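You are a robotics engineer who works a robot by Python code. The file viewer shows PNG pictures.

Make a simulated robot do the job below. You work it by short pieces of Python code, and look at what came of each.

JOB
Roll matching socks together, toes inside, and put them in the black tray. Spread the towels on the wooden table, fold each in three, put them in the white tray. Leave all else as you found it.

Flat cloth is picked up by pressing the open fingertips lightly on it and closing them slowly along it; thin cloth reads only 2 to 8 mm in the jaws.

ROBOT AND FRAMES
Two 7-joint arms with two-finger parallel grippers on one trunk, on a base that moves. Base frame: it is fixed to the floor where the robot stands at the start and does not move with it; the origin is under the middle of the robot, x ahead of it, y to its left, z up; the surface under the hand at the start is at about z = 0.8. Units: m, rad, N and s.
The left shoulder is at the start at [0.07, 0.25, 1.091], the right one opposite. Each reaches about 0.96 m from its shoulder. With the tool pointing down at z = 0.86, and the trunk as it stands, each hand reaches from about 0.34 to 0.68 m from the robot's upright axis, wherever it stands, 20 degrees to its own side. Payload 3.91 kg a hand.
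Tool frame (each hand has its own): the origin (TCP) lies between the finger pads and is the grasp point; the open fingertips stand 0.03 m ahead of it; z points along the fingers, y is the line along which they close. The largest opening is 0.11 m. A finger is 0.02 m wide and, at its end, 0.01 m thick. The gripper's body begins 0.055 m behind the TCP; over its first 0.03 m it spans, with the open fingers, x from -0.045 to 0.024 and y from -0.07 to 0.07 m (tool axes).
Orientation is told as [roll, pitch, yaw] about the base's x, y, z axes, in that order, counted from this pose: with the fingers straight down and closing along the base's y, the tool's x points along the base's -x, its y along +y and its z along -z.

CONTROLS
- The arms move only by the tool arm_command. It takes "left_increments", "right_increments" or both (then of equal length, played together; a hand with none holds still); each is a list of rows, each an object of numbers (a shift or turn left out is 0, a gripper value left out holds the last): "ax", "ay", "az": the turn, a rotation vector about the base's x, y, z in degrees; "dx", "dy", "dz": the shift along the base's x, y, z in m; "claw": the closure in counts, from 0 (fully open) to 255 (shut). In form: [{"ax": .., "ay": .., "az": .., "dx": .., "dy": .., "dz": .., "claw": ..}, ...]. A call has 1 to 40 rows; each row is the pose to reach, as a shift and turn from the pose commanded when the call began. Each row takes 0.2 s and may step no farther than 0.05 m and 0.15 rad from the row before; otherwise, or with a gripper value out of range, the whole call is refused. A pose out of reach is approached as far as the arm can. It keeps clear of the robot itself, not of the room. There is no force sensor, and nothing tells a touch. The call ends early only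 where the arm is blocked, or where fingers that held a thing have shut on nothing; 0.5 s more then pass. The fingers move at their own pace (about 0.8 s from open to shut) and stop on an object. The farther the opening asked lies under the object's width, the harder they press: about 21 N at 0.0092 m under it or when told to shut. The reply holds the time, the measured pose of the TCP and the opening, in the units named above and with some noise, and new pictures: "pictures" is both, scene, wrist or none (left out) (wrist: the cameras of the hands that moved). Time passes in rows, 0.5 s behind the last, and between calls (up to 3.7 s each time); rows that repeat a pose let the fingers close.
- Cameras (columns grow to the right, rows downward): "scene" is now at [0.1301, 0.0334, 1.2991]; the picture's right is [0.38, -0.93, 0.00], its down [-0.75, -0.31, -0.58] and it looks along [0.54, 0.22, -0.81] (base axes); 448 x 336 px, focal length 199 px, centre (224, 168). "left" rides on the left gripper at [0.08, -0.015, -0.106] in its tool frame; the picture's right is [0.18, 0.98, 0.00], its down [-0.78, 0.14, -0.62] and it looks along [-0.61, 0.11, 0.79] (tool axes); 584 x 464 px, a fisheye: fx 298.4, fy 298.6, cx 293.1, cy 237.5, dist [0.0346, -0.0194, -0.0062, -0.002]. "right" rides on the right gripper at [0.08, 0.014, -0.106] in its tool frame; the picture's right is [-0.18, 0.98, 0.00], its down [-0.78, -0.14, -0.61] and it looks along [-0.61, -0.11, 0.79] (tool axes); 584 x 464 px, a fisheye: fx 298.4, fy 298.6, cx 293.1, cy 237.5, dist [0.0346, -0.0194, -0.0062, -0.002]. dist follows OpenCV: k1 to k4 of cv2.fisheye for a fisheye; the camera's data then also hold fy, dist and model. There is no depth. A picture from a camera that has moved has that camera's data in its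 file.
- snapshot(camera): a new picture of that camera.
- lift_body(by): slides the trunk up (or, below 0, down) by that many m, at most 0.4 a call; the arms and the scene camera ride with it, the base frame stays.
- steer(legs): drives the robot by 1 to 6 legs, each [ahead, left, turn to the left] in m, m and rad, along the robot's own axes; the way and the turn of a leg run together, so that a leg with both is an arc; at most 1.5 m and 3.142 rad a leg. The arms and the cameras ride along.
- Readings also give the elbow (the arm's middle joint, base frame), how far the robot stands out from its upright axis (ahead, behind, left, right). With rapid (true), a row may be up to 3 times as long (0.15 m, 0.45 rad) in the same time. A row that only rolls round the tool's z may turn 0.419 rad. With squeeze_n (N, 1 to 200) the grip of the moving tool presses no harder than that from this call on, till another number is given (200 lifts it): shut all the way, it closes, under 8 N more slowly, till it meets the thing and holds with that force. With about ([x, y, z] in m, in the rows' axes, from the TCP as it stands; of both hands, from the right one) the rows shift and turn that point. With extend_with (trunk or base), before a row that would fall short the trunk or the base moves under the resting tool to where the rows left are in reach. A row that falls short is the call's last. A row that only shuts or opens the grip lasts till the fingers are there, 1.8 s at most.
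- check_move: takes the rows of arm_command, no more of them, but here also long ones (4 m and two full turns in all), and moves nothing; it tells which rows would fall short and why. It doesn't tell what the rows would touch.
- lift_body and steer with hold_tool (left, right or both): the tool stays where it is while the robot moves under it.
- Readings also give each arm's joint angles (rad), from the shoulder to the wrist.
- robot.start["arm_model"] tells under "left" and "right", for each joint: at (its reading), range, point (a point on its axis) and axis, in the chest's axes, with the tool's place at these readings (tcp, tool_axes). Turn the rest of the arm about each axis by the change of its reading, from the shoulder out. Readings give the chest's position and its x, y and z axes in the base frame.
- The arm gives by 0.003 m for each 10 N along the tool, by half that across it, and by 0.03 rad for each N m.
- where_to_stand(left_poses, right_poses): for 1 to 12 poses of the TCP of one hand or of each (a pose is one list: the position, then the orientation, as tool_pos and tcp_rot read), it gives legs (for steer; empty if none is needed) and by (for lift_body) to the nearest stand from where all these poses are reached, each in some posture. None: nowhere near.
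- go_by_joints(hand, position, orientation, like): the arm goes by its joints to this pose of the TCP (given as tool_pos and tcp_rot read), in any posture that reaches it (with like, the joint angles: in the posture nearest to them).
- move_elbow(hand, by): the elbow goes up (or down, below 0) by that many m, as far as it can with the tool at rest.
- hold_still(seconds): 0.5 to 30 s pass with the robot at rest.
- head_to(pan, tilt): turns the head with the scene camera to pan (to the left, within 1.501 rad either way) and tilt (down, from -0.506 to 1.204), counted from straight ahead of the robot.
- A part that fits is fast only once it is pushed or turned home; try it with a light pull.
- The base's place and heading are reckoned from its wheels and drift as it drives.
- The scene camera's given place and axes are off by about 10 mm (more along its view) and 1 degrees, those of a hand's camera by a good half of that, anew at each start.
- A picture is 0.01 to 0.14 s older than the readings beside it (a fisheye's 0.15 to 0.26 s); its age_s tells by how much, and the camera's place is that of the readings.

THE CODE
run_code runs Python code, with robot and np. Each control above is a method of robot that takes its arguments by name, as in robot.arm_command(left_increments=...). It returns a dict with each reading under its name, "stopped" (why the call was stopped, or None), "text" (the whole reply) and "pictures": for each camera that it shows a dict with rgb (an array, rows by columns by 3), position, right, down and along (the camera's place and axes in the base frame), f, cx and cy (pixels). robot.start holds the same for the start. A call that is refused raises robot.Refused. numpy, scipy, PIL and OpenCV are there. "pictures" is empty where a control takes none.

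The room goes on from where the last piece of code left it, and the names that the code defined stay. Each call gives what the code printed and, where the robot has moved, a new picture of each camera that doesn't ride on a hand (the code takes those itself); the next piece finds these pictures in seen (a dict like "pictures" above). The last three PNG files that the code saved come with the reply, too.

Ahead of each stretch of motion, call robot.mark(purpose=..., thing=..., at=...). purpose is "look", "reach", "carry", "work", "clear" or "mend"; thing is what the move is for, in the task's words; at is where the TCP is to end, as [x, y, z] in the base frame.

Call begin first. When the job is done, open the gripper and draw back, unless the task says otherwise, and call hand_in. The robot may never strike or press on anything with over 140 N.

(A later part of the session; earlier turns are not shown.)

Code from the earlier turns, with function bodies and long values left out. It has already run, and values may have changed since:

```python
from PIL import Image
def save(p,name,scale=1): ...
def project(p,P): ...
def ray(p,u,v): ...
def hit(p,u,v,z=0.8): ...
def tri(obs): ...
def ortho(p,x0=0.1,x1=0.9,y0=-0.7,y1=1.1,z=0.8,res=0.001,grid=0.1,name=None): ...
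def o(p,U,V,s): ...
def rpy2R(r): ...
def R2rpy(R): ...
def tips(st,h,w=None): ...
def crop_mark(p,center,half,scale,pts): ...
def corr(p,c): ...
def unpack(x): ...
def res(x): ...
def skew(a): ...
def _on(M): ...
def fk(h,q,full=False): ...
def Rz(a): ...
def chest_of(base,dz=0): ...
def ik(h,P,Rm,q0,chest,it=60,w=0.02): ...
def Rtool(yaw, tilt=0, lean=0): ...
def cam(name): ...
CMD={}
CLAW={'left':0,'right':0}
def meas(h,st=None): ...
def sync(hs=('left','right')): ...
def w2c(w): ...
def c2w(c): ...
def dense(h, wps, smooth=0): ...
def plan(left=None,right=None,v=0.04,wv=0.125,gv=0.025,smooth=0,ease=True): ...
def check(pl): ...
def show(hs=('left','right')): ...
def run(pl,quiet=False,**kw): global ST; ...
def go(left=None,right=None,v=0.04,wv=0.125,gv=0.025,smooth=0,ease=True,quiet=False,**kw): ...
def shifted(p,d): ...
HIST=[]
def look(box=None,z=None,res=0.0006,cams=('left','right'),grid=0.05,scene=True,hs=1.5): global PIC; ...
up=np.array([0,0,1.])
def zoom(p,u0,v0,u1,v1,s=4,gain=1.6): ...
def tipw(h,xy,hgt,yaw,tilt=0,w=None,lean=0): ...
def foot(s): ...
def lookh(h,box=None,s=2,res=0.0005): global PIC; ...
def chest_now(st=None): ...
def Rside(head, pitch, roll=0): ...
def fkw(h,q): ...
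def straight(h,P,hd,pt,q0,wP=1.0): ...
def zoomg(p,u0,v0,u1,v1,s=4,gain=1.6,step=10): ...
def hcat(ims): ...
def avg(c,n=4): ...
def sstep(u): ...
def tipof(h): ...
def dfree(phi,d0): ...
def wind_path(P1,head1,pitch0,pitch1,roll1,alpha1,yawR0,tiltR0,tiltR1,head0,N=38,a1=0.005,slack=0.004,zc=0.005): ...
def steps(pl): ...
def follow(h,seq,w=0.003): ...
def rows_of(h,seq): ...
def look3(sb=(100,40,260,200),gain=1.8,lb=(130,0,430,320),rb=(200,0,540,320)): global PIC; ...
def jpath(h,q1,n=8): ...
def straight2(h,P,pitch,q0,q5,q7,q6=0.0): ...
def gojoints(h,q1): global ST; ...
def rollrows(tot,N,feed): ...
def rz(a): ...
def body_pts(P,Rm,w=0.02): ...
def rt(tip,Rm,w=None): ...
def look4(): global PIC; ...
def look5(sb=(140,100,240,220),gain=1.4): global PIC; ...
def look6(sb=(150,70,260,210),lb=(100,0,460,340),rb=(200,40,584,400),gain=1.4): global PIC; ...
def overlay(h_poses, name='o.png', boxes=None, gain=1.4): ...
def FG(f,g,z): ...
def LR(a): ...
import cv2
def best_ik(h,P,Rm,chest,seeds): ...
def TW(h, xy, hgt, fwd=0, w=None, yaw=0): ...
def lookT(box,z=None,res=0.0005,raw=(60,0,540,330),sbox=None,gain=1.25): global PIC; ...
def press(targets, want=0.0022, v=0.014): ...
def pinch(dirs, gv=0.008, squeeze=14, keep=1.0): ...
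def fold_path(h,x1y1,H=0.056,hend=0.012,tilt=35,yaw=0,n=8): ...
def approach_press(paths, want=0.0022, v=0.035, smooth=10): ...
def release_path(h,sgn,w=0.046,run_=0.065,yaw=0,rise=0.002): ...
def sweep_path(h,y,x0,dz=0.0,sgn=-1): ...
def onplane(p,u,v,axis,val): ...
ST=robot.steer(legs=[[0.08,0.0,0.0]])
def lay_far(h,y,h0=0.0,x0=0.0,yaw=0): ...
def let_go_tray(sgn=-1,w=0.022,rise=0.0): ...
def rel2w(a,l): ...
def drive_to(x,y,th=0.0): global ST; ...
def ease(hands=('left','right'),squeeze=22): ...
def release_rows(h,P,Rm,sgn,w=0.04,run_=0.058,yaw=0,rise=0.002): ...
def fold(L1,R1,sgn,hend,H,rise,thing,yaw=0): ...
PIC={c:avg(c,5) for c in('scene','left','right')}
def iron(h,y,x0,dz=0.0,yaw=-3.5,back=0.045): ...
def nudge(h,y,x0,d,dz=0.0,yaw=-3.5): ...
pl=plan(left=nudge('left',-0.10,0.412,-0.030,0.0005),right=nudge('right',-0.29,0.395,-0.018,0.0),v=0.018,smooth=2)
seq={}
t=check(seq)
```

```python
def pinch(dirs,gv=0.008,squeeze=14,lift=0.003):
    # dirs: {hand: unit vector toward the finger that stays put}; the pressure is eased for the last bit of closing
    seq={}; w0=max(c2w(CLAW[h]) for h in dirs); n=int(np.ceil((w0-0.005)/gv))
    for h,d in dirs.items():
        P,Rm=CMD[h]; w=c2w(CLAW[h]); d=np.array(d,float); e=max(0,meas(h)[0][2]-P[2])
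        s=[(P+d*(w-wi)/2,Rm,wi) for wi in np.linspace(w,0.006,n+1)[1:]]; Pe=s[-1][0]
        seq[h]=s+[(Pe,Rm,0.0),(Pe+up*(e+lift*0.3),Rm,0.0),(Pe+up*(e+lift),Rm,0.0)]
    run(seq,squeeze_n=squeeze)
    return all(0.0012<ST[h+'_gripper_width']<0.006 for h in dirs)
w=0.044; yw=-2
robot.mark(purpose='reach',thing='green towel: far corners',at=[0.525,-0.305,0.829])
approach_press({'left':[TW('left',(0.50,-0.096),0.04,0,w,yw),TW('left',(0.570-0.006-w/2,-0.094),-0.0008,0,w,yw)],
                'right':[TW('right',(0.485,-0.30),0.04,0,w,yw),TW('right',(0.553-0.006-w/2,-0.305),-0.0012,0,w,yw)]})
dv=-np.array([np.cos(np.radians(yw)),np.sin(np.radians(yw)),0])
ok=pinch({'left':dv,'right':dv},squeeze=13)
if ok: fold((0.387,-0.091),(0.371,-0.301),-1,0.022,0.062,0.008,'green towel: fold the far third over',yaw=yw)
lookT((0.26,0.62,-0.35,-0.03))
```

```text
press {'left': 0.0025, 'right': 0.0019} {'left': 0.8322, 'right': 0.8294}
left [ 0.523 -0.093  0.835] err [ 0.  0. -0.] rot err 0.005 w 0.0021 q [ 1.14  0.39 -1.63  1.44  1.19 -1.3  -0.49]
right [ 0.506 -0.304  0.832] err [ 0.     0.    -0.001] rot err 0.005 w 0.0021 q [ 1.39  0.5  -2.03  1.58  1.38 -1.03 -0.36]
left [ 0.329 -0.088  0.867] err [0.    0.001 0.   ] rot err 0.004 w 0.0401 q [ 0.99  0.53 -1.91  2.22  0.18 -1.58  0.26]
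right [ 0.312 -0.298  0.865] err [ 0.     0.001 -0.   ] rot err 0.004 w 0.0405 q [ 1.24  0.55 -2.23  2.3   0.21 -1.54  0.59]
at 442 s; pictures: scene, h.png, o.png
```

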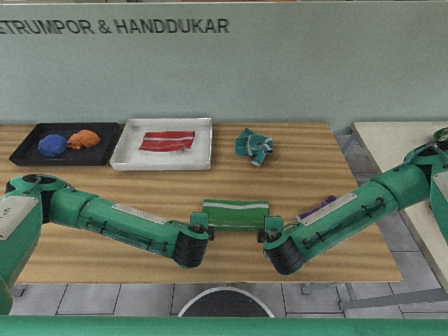

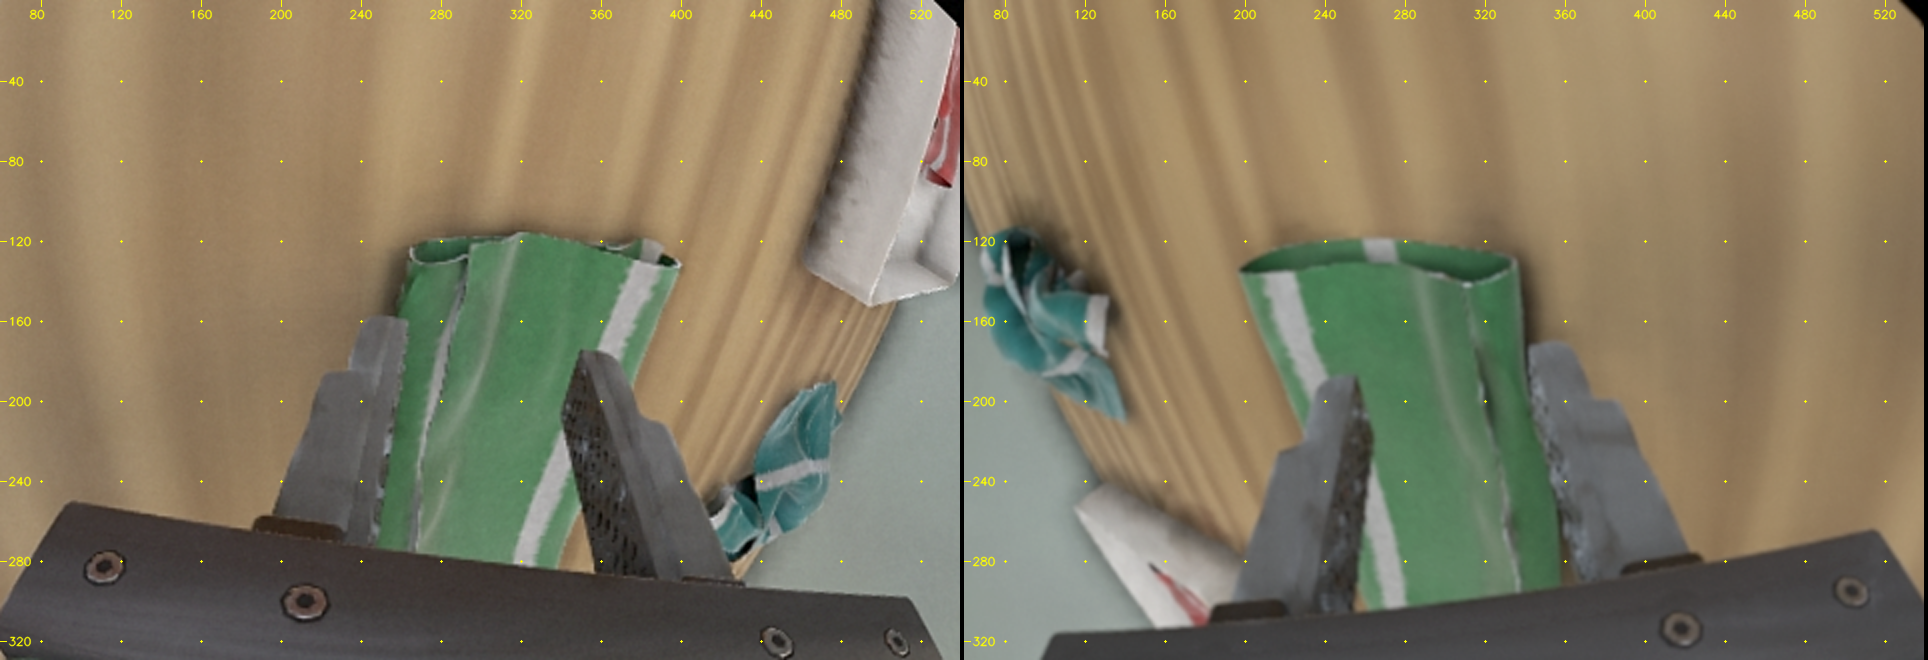

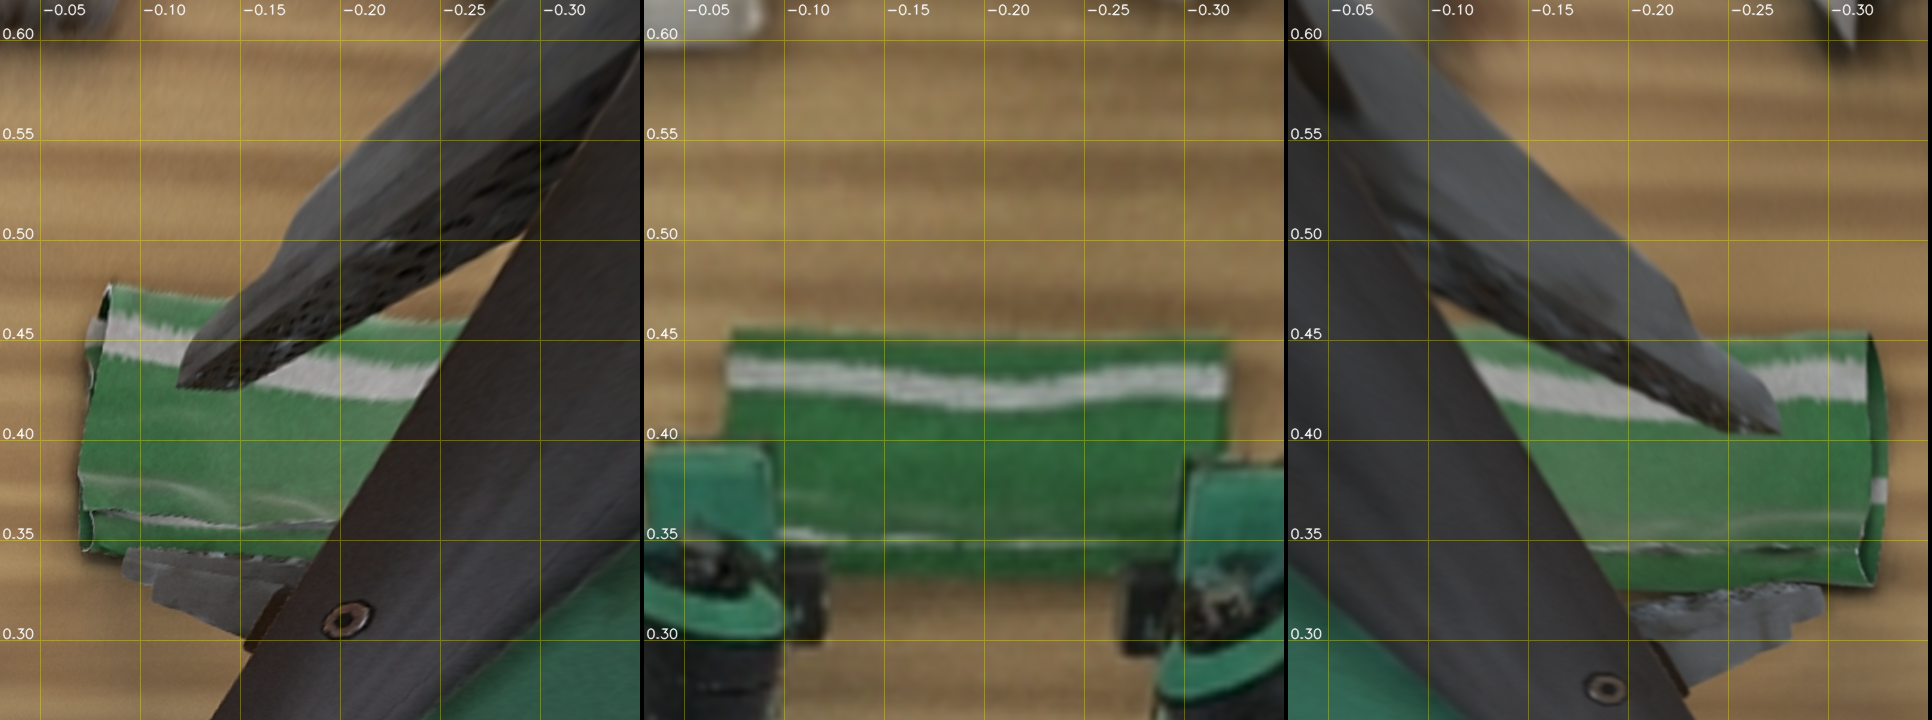

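```python
w=0.048; yw=-2
robot.mark(purpose='reach',thing='folded green towel: its folded edge',at=[0.337,-0.294,0.83])
approach_press({'left':[TW('left',(0.349,-0.096),0.042,8,w,yw),TW('left',(0.350,-0.099),-0.0003,-1.5,w,yw)],
                'right':[TW('right',(0.335,-0.296),0.042,8,w,yw),TW('right',(0.337,-0.294),0.0008,-1.5,w,yw)]})
dv=np.array([np.cos(np.radians(yw)),np.sin(np.radians(yw)),0])
ok=pinch({'left':dv,'right':dv},squeeze=14); print(ok)
lookT((0.26,0.56,-0.35,-0.03))
```

```text
press {'left': 0.0023, 'right': 0.0022} {'left': 0.8325, 'right': 0.8317}
left [ 0.372 -0.099  0.836] err [-0.  0.  0.] rot err 0.005 w 0.0025 q [ 1.06  0.49 -1.7   1.88  1.04 -1.37 -0.15]
right [ 0.359 -0.294  0.835] err [ 0.     0.001 -0.   ] rot err 0.004 w 0.0027 q [ 1.37  0.57 -2.1   1.98  1.14 -1.07  0.03]
True
at 448 s; pictures: scene, h.png, o.png
```

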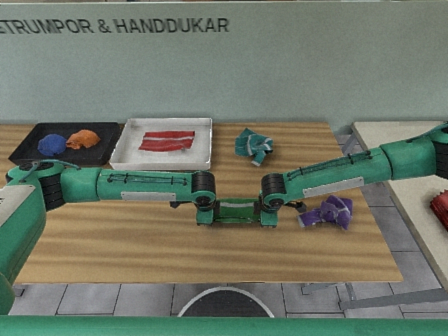

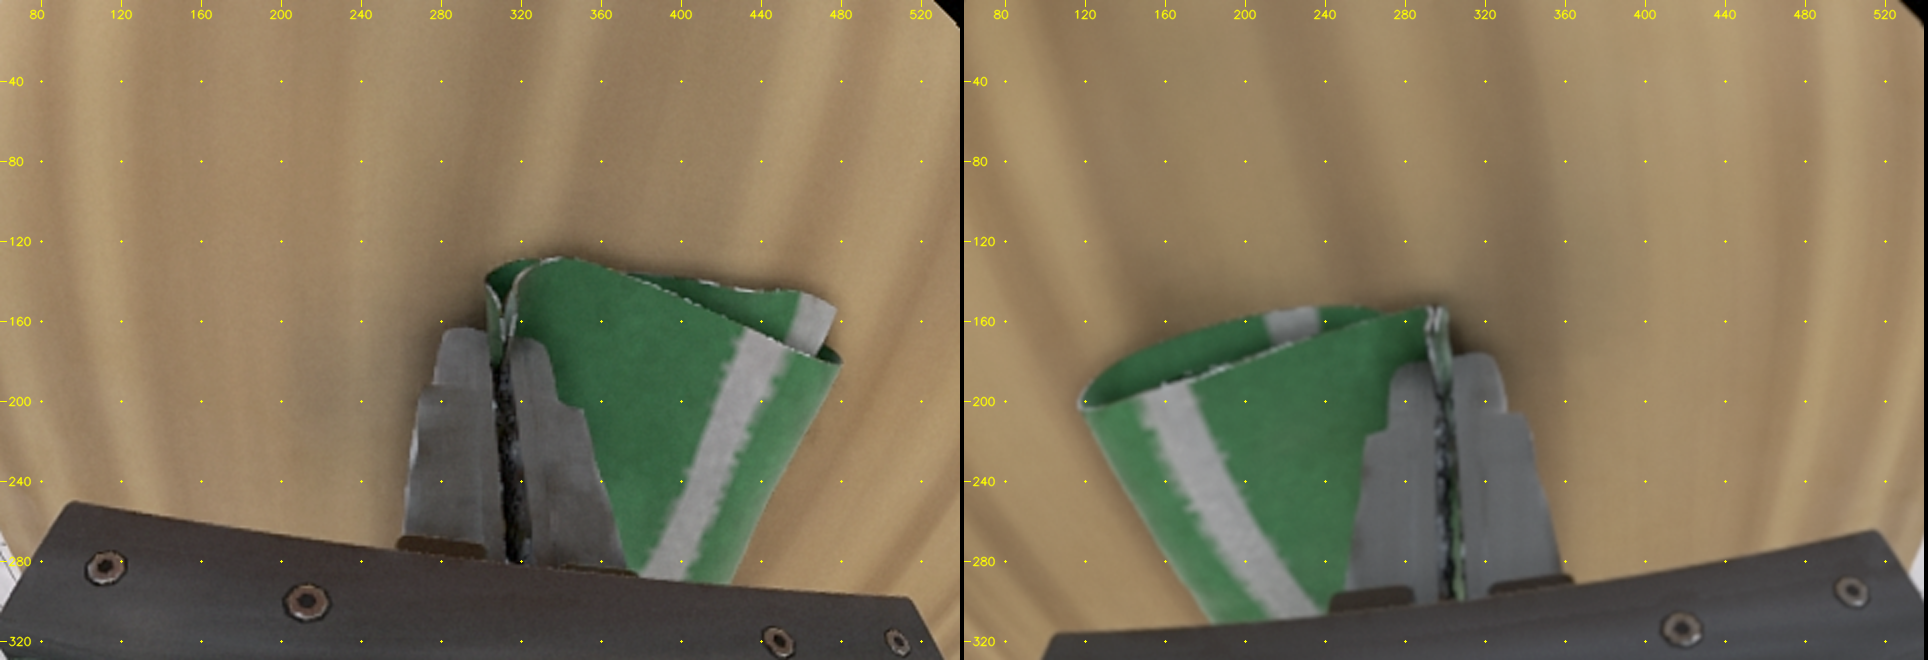

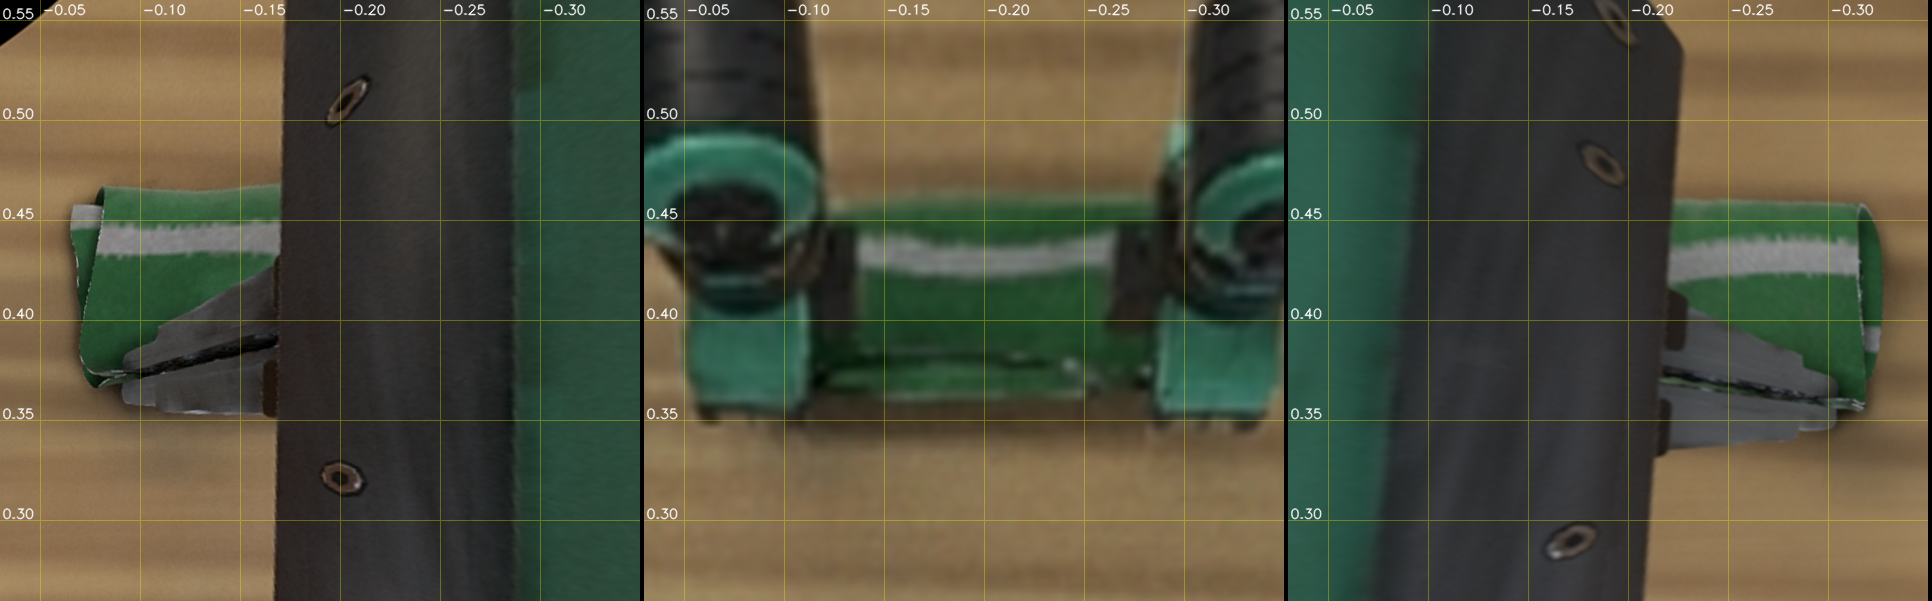

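```python
def lift_folded(thing):
    tl,tr=tipof('left'),tipof('right'); c=(tl+tr)/2; sp=np.linalg.norm((tl-tr)[:2])+0.001; b=ST['robot x, y, heading']
    y0=np.degrees(np.arctan2(-(tl-tr)[0],(tl-tr)[1])); yb=np.degrees(b[2]); e=np.array(rel2w(0.535,0.0)); W={'left':[],'right':[]}
    for u,ax_,hh,tt in((0.1,c[:2]+[0.012,0],0.045,5),(0.5,c[:2]*0.55+e*0.45,0.105,14),(1.0,e,0.175,24)):
        a=np.radians(y0+(yb-y0)*u); n=np.array([-np.sin(a),np.cos(a)])*sp/2
        W['left'].append(TW('left',ax_+n,hh,tt,0.0,np.degrees(a))); W['right'].append(TW('right',ax_-n,hh,tt,0.0,np.degrees(a)))
    pl=plan(**W,v=0.03,smooth=8); t=check(pl)
    if 'every row is in reach' not in t: print(t); raise RuntimeError('not in reach')
    robot.mark(purpose='carry',thing=thing,at=[0.717,0.03,0.86]); run(pl); return sp
span=lift_folded('folded green towel to the white tray')
if min(ST['left_gripper_width'],ST['right_gripper_width'])>0.0012:
    drive_to(0.015,0.118); show()
lookT((0.5,0.9,-0.03,0.29),z=0.815)
Image.fromarray(zoomg(PIC['scene'],140,100,310,230,7,1.2,10)).save('s.png')
```

```text
left [ 0.461 -0.065  1.002] err [ 0.001  0.    -0.001] rot err 0.005 w 0.0027 q [ 1.31  0.62 -1.6   2.1   0.87 -1.49 -0.05]
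right [ 0.462 -0.26   1.001] err [0.001 0.001 0.   ] rot err 0.004 w 0.0027 q [ 1.65  0.55 -1.98  2.1   0.99 -1.24  0.14]
steer None [0.0125, 0.1311, 0.003]
left [0.537 0.228 1.002] err [0. 0. 0.] rot err 0.000 w 0.0027 q [ 1.3   0.62 -1.6   2.1   0.87 -1.49 -0.05]
right [0.537 0.032 1.001] err [0. 0. 0.] rot err 0.000 w 0.0027 q [ 1.65  0.55 -1.99  2.1   0.99 -1.24  0.14]
at 453 s; pictures: scene, h.png, o.png, s.png
```

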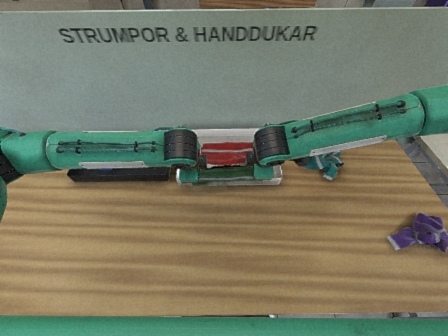

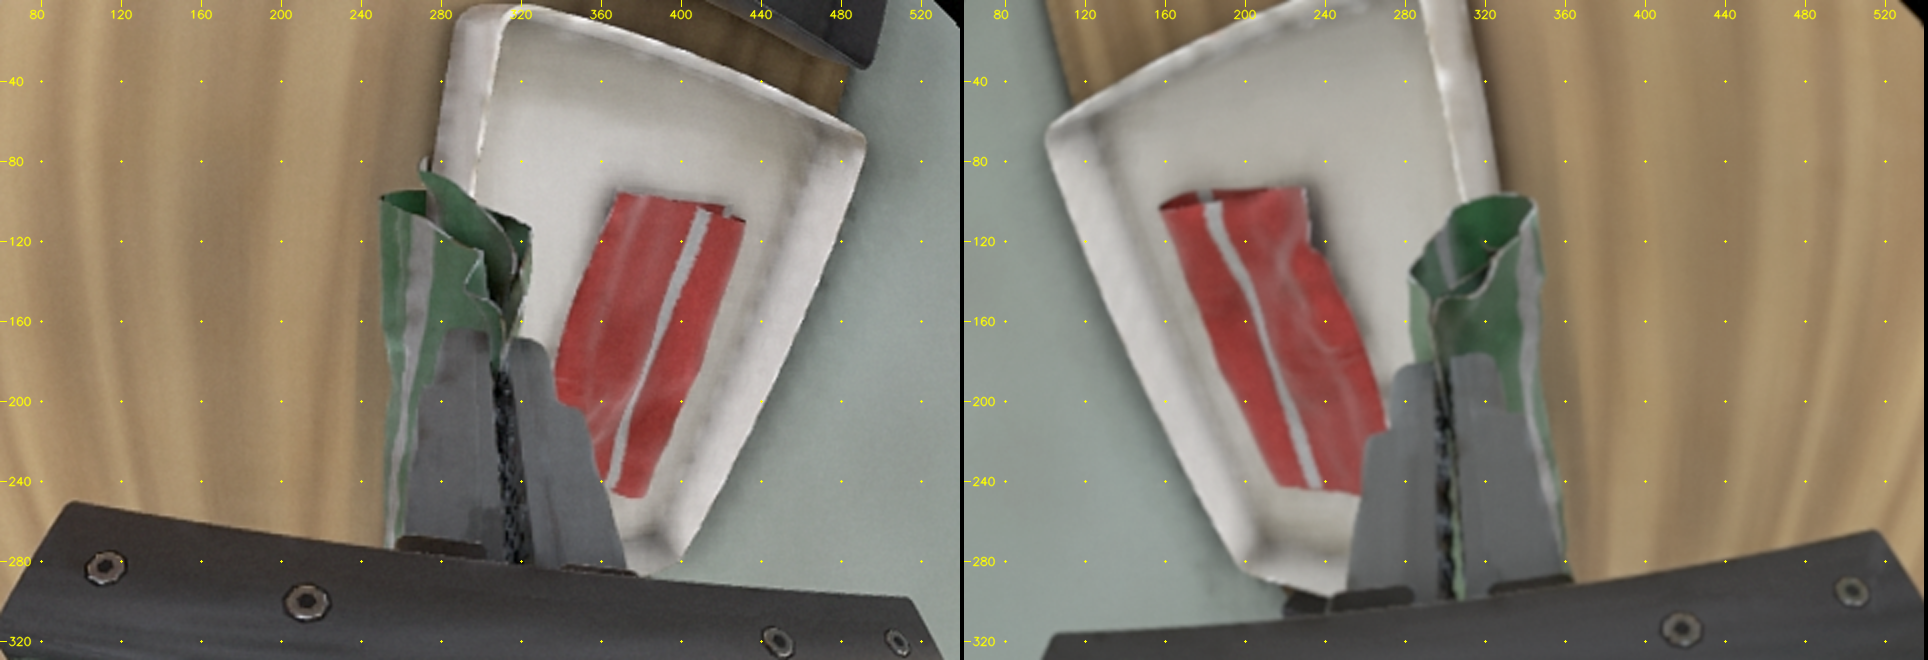

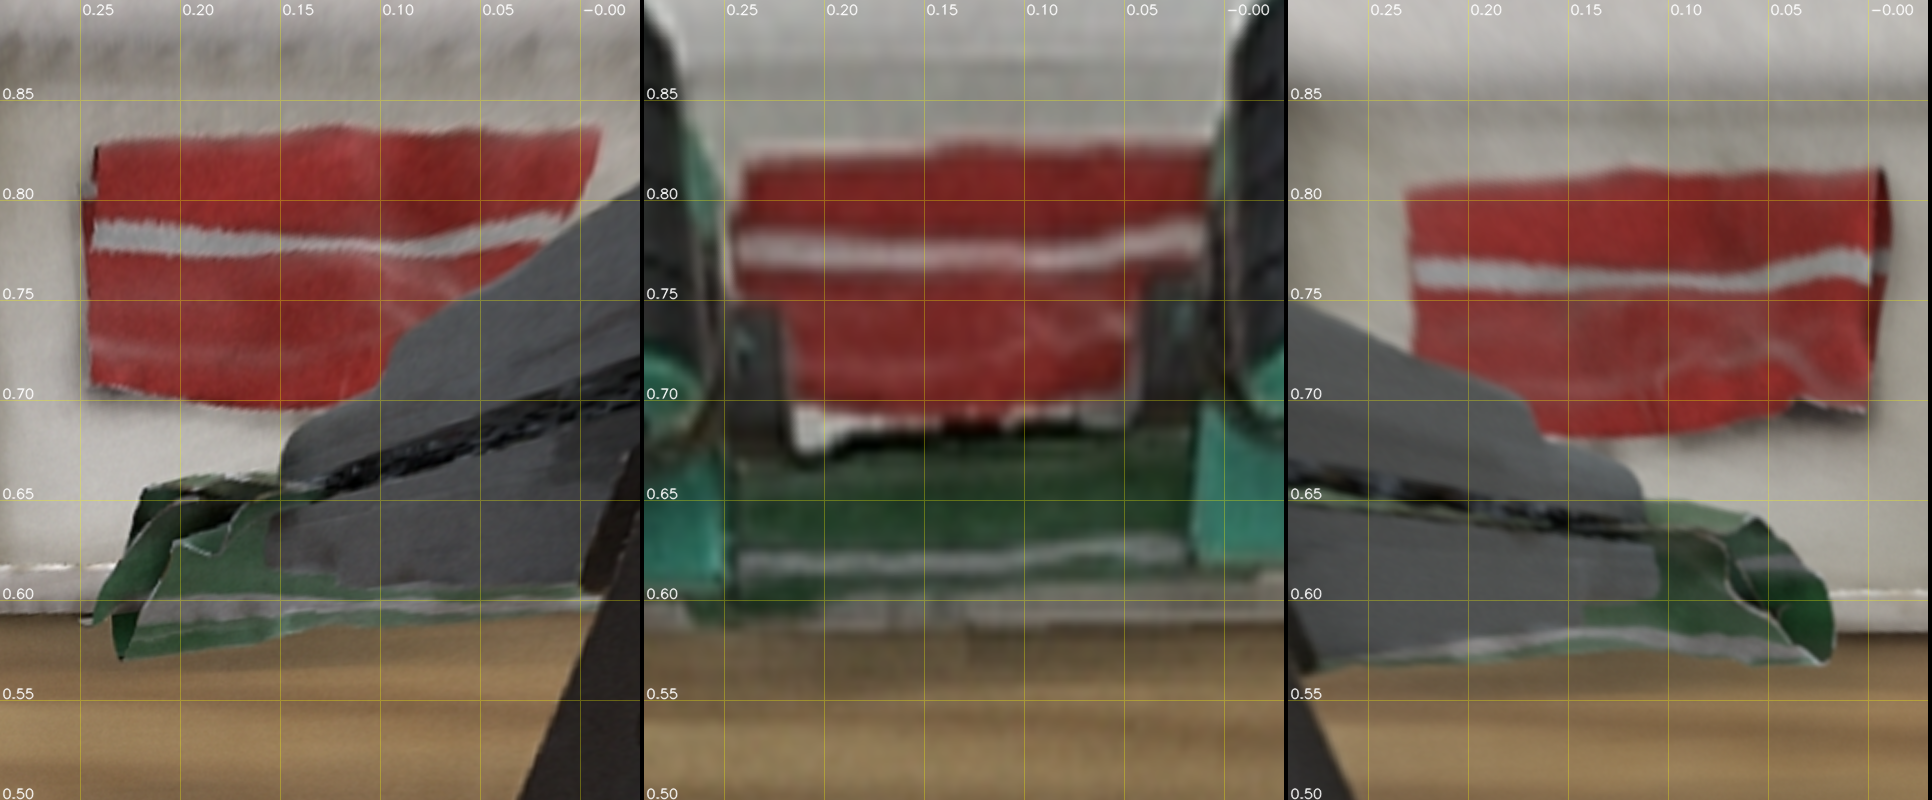

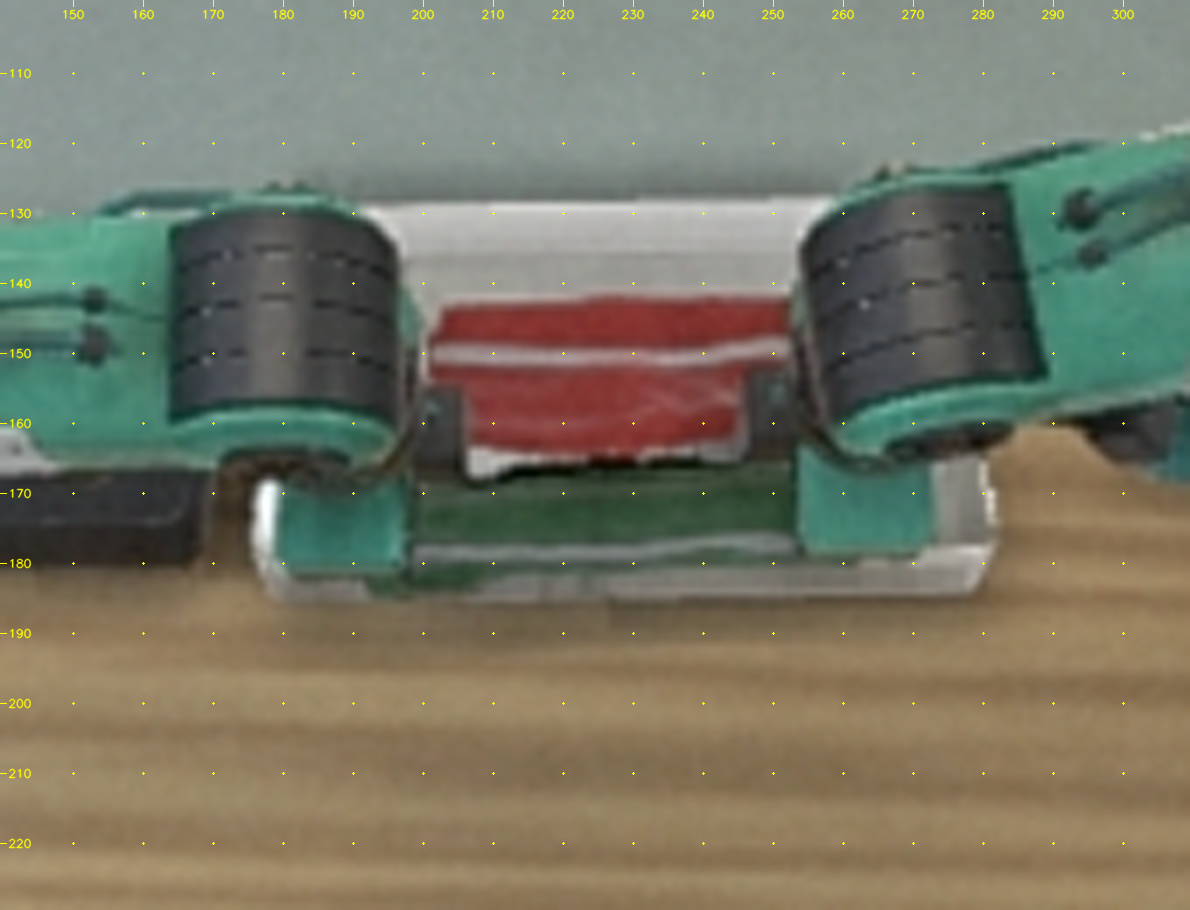

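```python
def lay_stack(h,y,h0,xe=0.731):
    return [TW(h,(0.70,y),0.17+h0*0.6,33,0.0),TW(h,(0.832,y),0.135+h0,40,0.0),TW(h,(0.84,y),0.107+h0,40,0.0),TW(h,(0.802,y),0.086+h0,38,0.0),TW(h,(xe+0.034,y),0.054+h0,34,0.0),TW(h,(xe+0.015,y),0.028+h0,30,0.0),TW(h,(xe,y),0.019+h0,28,0.0)]
yc=0.12
pl=plan(left=lay_stack('left',yc+span/2,0.015),right=lay_stack('right',yc-span/2,0.015),v=0.027,smooth=8); t=check(pl); print(len(pl['left']),t)
if 'every row is in reach' in t:
    robot.mark(purpose='carry',thing='folded green towel to the white tray',at=[float(x) for x in pl['right'][-1][0]])
    run(pl); lookT((0.58,0.9,-0.03,0.29),z=0.825)
    Image.fromarray(hcat([zoomg(PIC['left'],270,90,470,290,4,1.3,20),zoomg(PIC['right'],150,95,350,295,4,1.3,20)])).save('h.png')
```

```text
18 every row is in reach
left [0.717 0.217 0.861] err [-0.    -0.001  0.   ] rot err 0.004 w 0.0027 q [ 1.17  0.39 -1.64  1.38  0.75 -1.08 -0.34]
right [0.717 0.021 0.859] err [-0. -0. -0.] rot err 0.002 w 0.0027 q [ 1.4   0.37 -2.02  1.39  0.92 -0.88 -0.17]
at 457 s; pictures: scene, o.png, h.png
```

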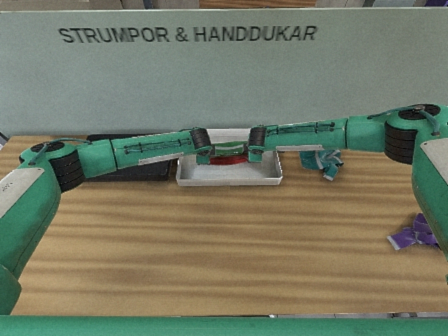

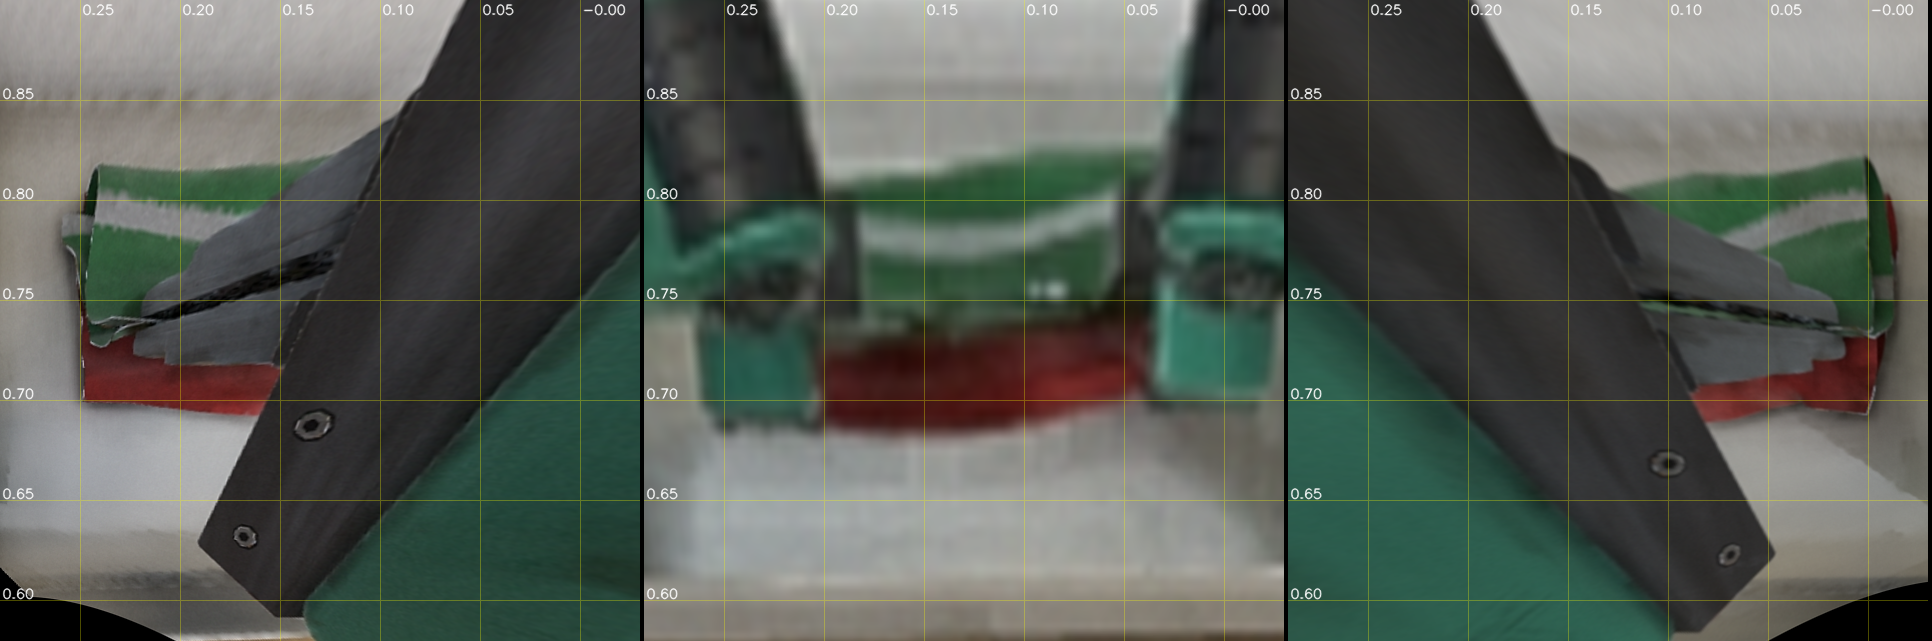

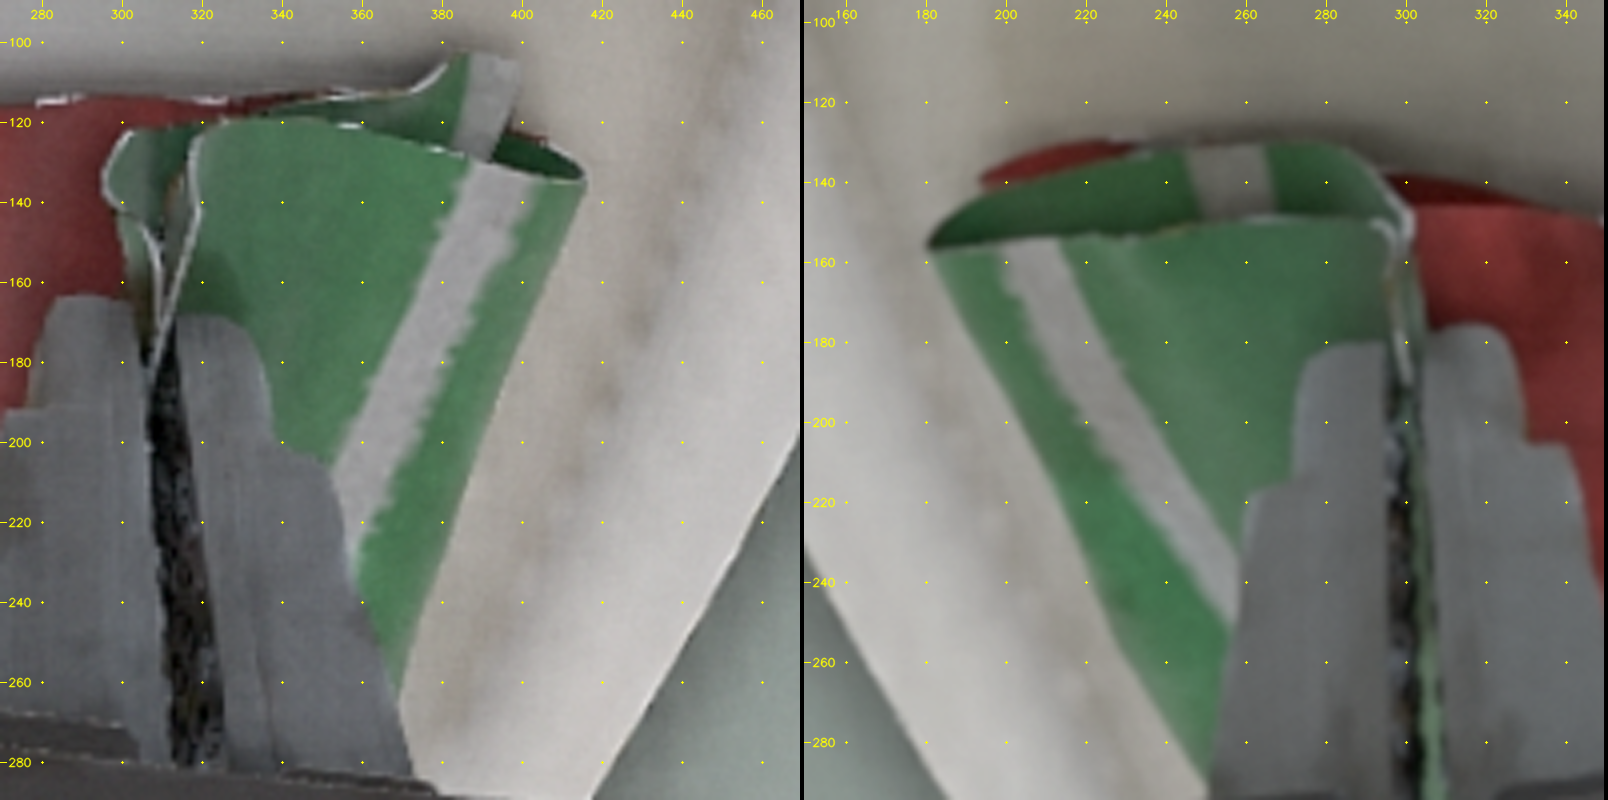

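```python
def let_go_stack(h0,xe=0.731,w=0.022):
    seq={}
    for h in('left','right'):
        P,Rm=CMD[h]; y=tipof(h)[1]
        seq[h]=[(P,Rm,w)]+[TW(h,(xe-a,y),z+h0,t,w) for a,z,t in((0.006,0.019,26),(0.018,0.016,21),(0.032,0.013,16),(0.046,0.012,13),(0.060,0.013,12),(0.072,0.03,12),(0.088,0.06,12))]
    return seq
seq=let_go_stack(0.015); t=check(seq); print(t)
if 'every row is in reach' in t:
    robot.mark(purpose='clear',thing='folded green towel in the white tray',at=[float(x) for x in seq['right'][-1][0]])
    run(seq); lookT((0.58,0.9,-0.03,0.29),z=0.828)
```

```text
every row is in reach
left [0.636 0.218 0.905] err [-0.001 -0.     0.001] rot err 0.003 w 0.0216 q [ 1.23  0.47 -1.6   1.59  1.05 -1.31 -0.37]
right [0.636 0.021 0.903] err [-0.001 -0.     0.   ] rot err 0.003 w 0.0216 q [ 1.5   0.45 -2.    1.6   1.26 -1.05 -0.28]
at 460 s; pictures: scene, h.png, o.png
```

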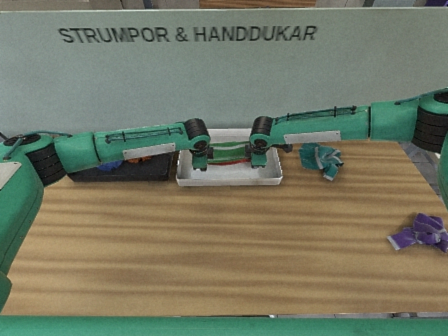

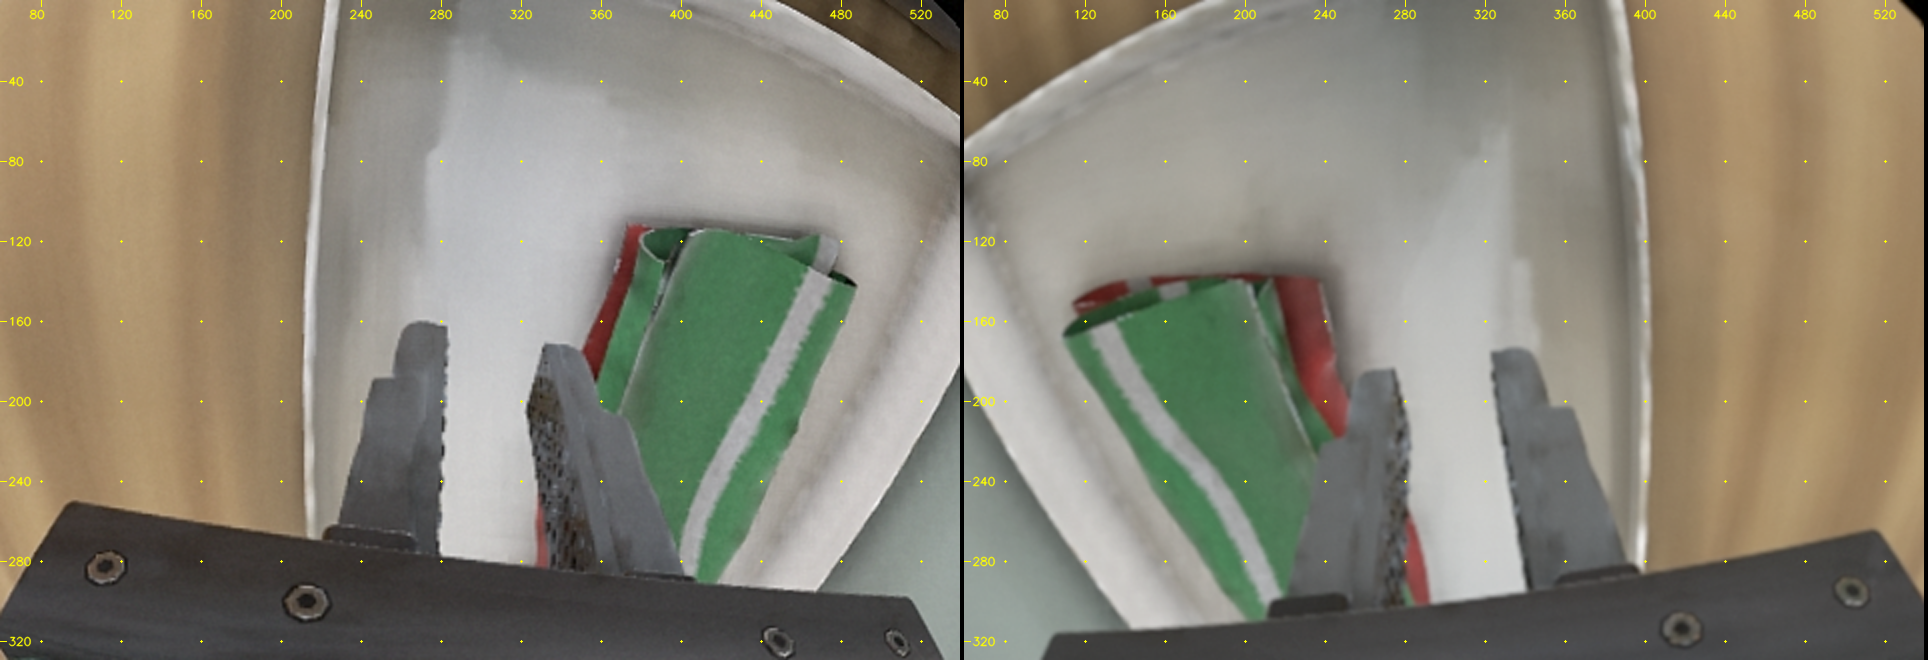

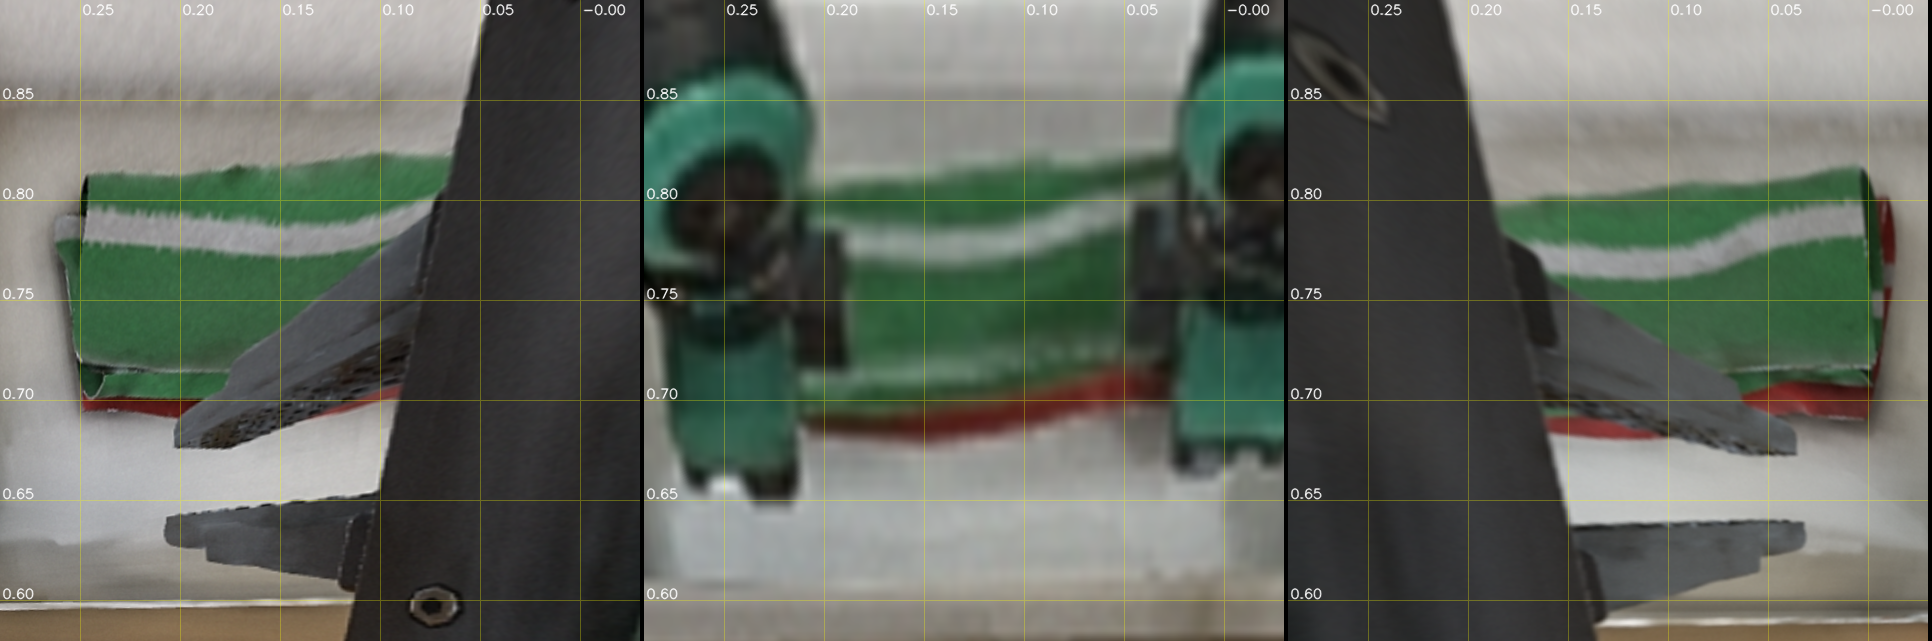

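```python
def best_views(X,r=0.13,n=6,tmin=340):
    out=[]
    for i,(s,p) in enumerate(HIST):
        if s['time']<tmin: continue
        for c,q in p.items():
            uv=project(q,np.array([X]))[0]; d=np.linalg.norm(np.array(q['position'])-X); H,W=q['rgb'].shape[:2]
            if (X-np.array(q['position']))@np.array(q['along'])<0.05: continue
            if c!='scene' and (uv[1]>270 and 60<uv[0]<540 or np.hypot(uv[0]-293,uv[1]-237)>290): continue
            if 15<uv[0]<W-15 and 15<uv[1]<H-15: out.append((q['f']/d,i,c,uv))
    out.sort(key=lambda t:-t[0]); return out
def tile(X,views,r=0.14,size=620):
    ims=[]
    for sc,i,c,uv in views:
        q=HIST[i][1][c]; h=int(r*sc); M=np.float32([[size/(2*h),0,size/2-uv[0]*size/(2*h)],[0,size/(2*h),size/2-uv[1]*size/(2*h)]])
        im=cv2.warpAffine(q['rgb'],M,(size,size),flags=cv2.INTER_CUBIC); im=(255*(im/255)**(1/1.4)).astype(np.uint8); cv2.putText(im,'%d %s'%(i,c),(5,20),0,0.7,(255,255,0),2); ims.append(im)
    return np.vstack([np.hstack(ims[k:k+3]+[np.zeros_like(ims[0])]*(3-len(ims[k:k+3]))) for k in range(0,len(ims),3)])
X=np.array([0.75,-0.29,0.815]); V=best_views(X); print([(round(a),i,c) for a,i,c,_ in V[:12]])
sc=[v for v in V if v[2]=='scene']; print([(round(a),i,c) for a,i,c,_ in sc[:30]])
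Image.fromarray(tile(X,[v for v in V if v[2]!='scene'][:5]+[v for v in sc if v[1]==len(HIST)-1])).save('t.png')
X=np.array([0.41,-0.53,0.815]); V=best_views(X); print([(round(a),i,c) for a,i,c,_ in V[:12]])
Image.fromarray(tile(X,[v for v in V if v[2]!='scene'][:3]+[v for v in V if v[2]=='scene' and HIST[v[1]][0]['time']>426 and HIST[v[1]][0]['time']<434][:3])).save('p.png')
```

```text
[(879, 102, 'right'), (616, 105, 'left'), (569, 104, 'right'), (520, 104, 'left'), (475, 98, 'left'), (208, 102, 'scene'), (208, 101, 'scene'), (208, 103, 'scene'), (208, 105, 'scene'), (208, 98, 'scene'), (208, 104, 'scene'), (208, 100, 'scene')]
[(208, 102, 'scene'), (208, 101, 'scene'), (208, 103, 'scene'), (208, 105, 'scene'), (208, 98, 'scene'), (208, 104, 'scene'), (208, 100, 'scene'), (208, 99, 'scene'), (204, 97, 'scene'), (204, 94, 'scene'), (204, 95, 'scene'), (204, 96, 'scene'), (201, 108, 'scene'), (201, 107, 'scene'), (201, 106, 'scene'), (194, 86, 'scene'), (194, 85, 'scene'), (194, 91, 'scene'), (194, 82, 'scene'), (194, 83, 'scene'), (194, 89, 'scene'), (194, 87, 'scene'), (194, 93, 'scene'), (194, 84, 'scene'), (194, 92, 'scene'), (194, 90, 'scene'), (194, 88, 'scene')]
[(239, 102, 'scene'), (238, 101, 'scene'), (238, 103, 'scene'), (238, 105, 'scene'), (238, 98, 'scene'), (238, 104, 'scene'), (238, 99, 'scene'), (238, 100, 'scene'), (208, 97, 'scene'), (208, 94, 'scene'), (208, 95, 'scene'), (208, 96, 'scene')]
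at 460 s; pictures: t.png, p.png
```

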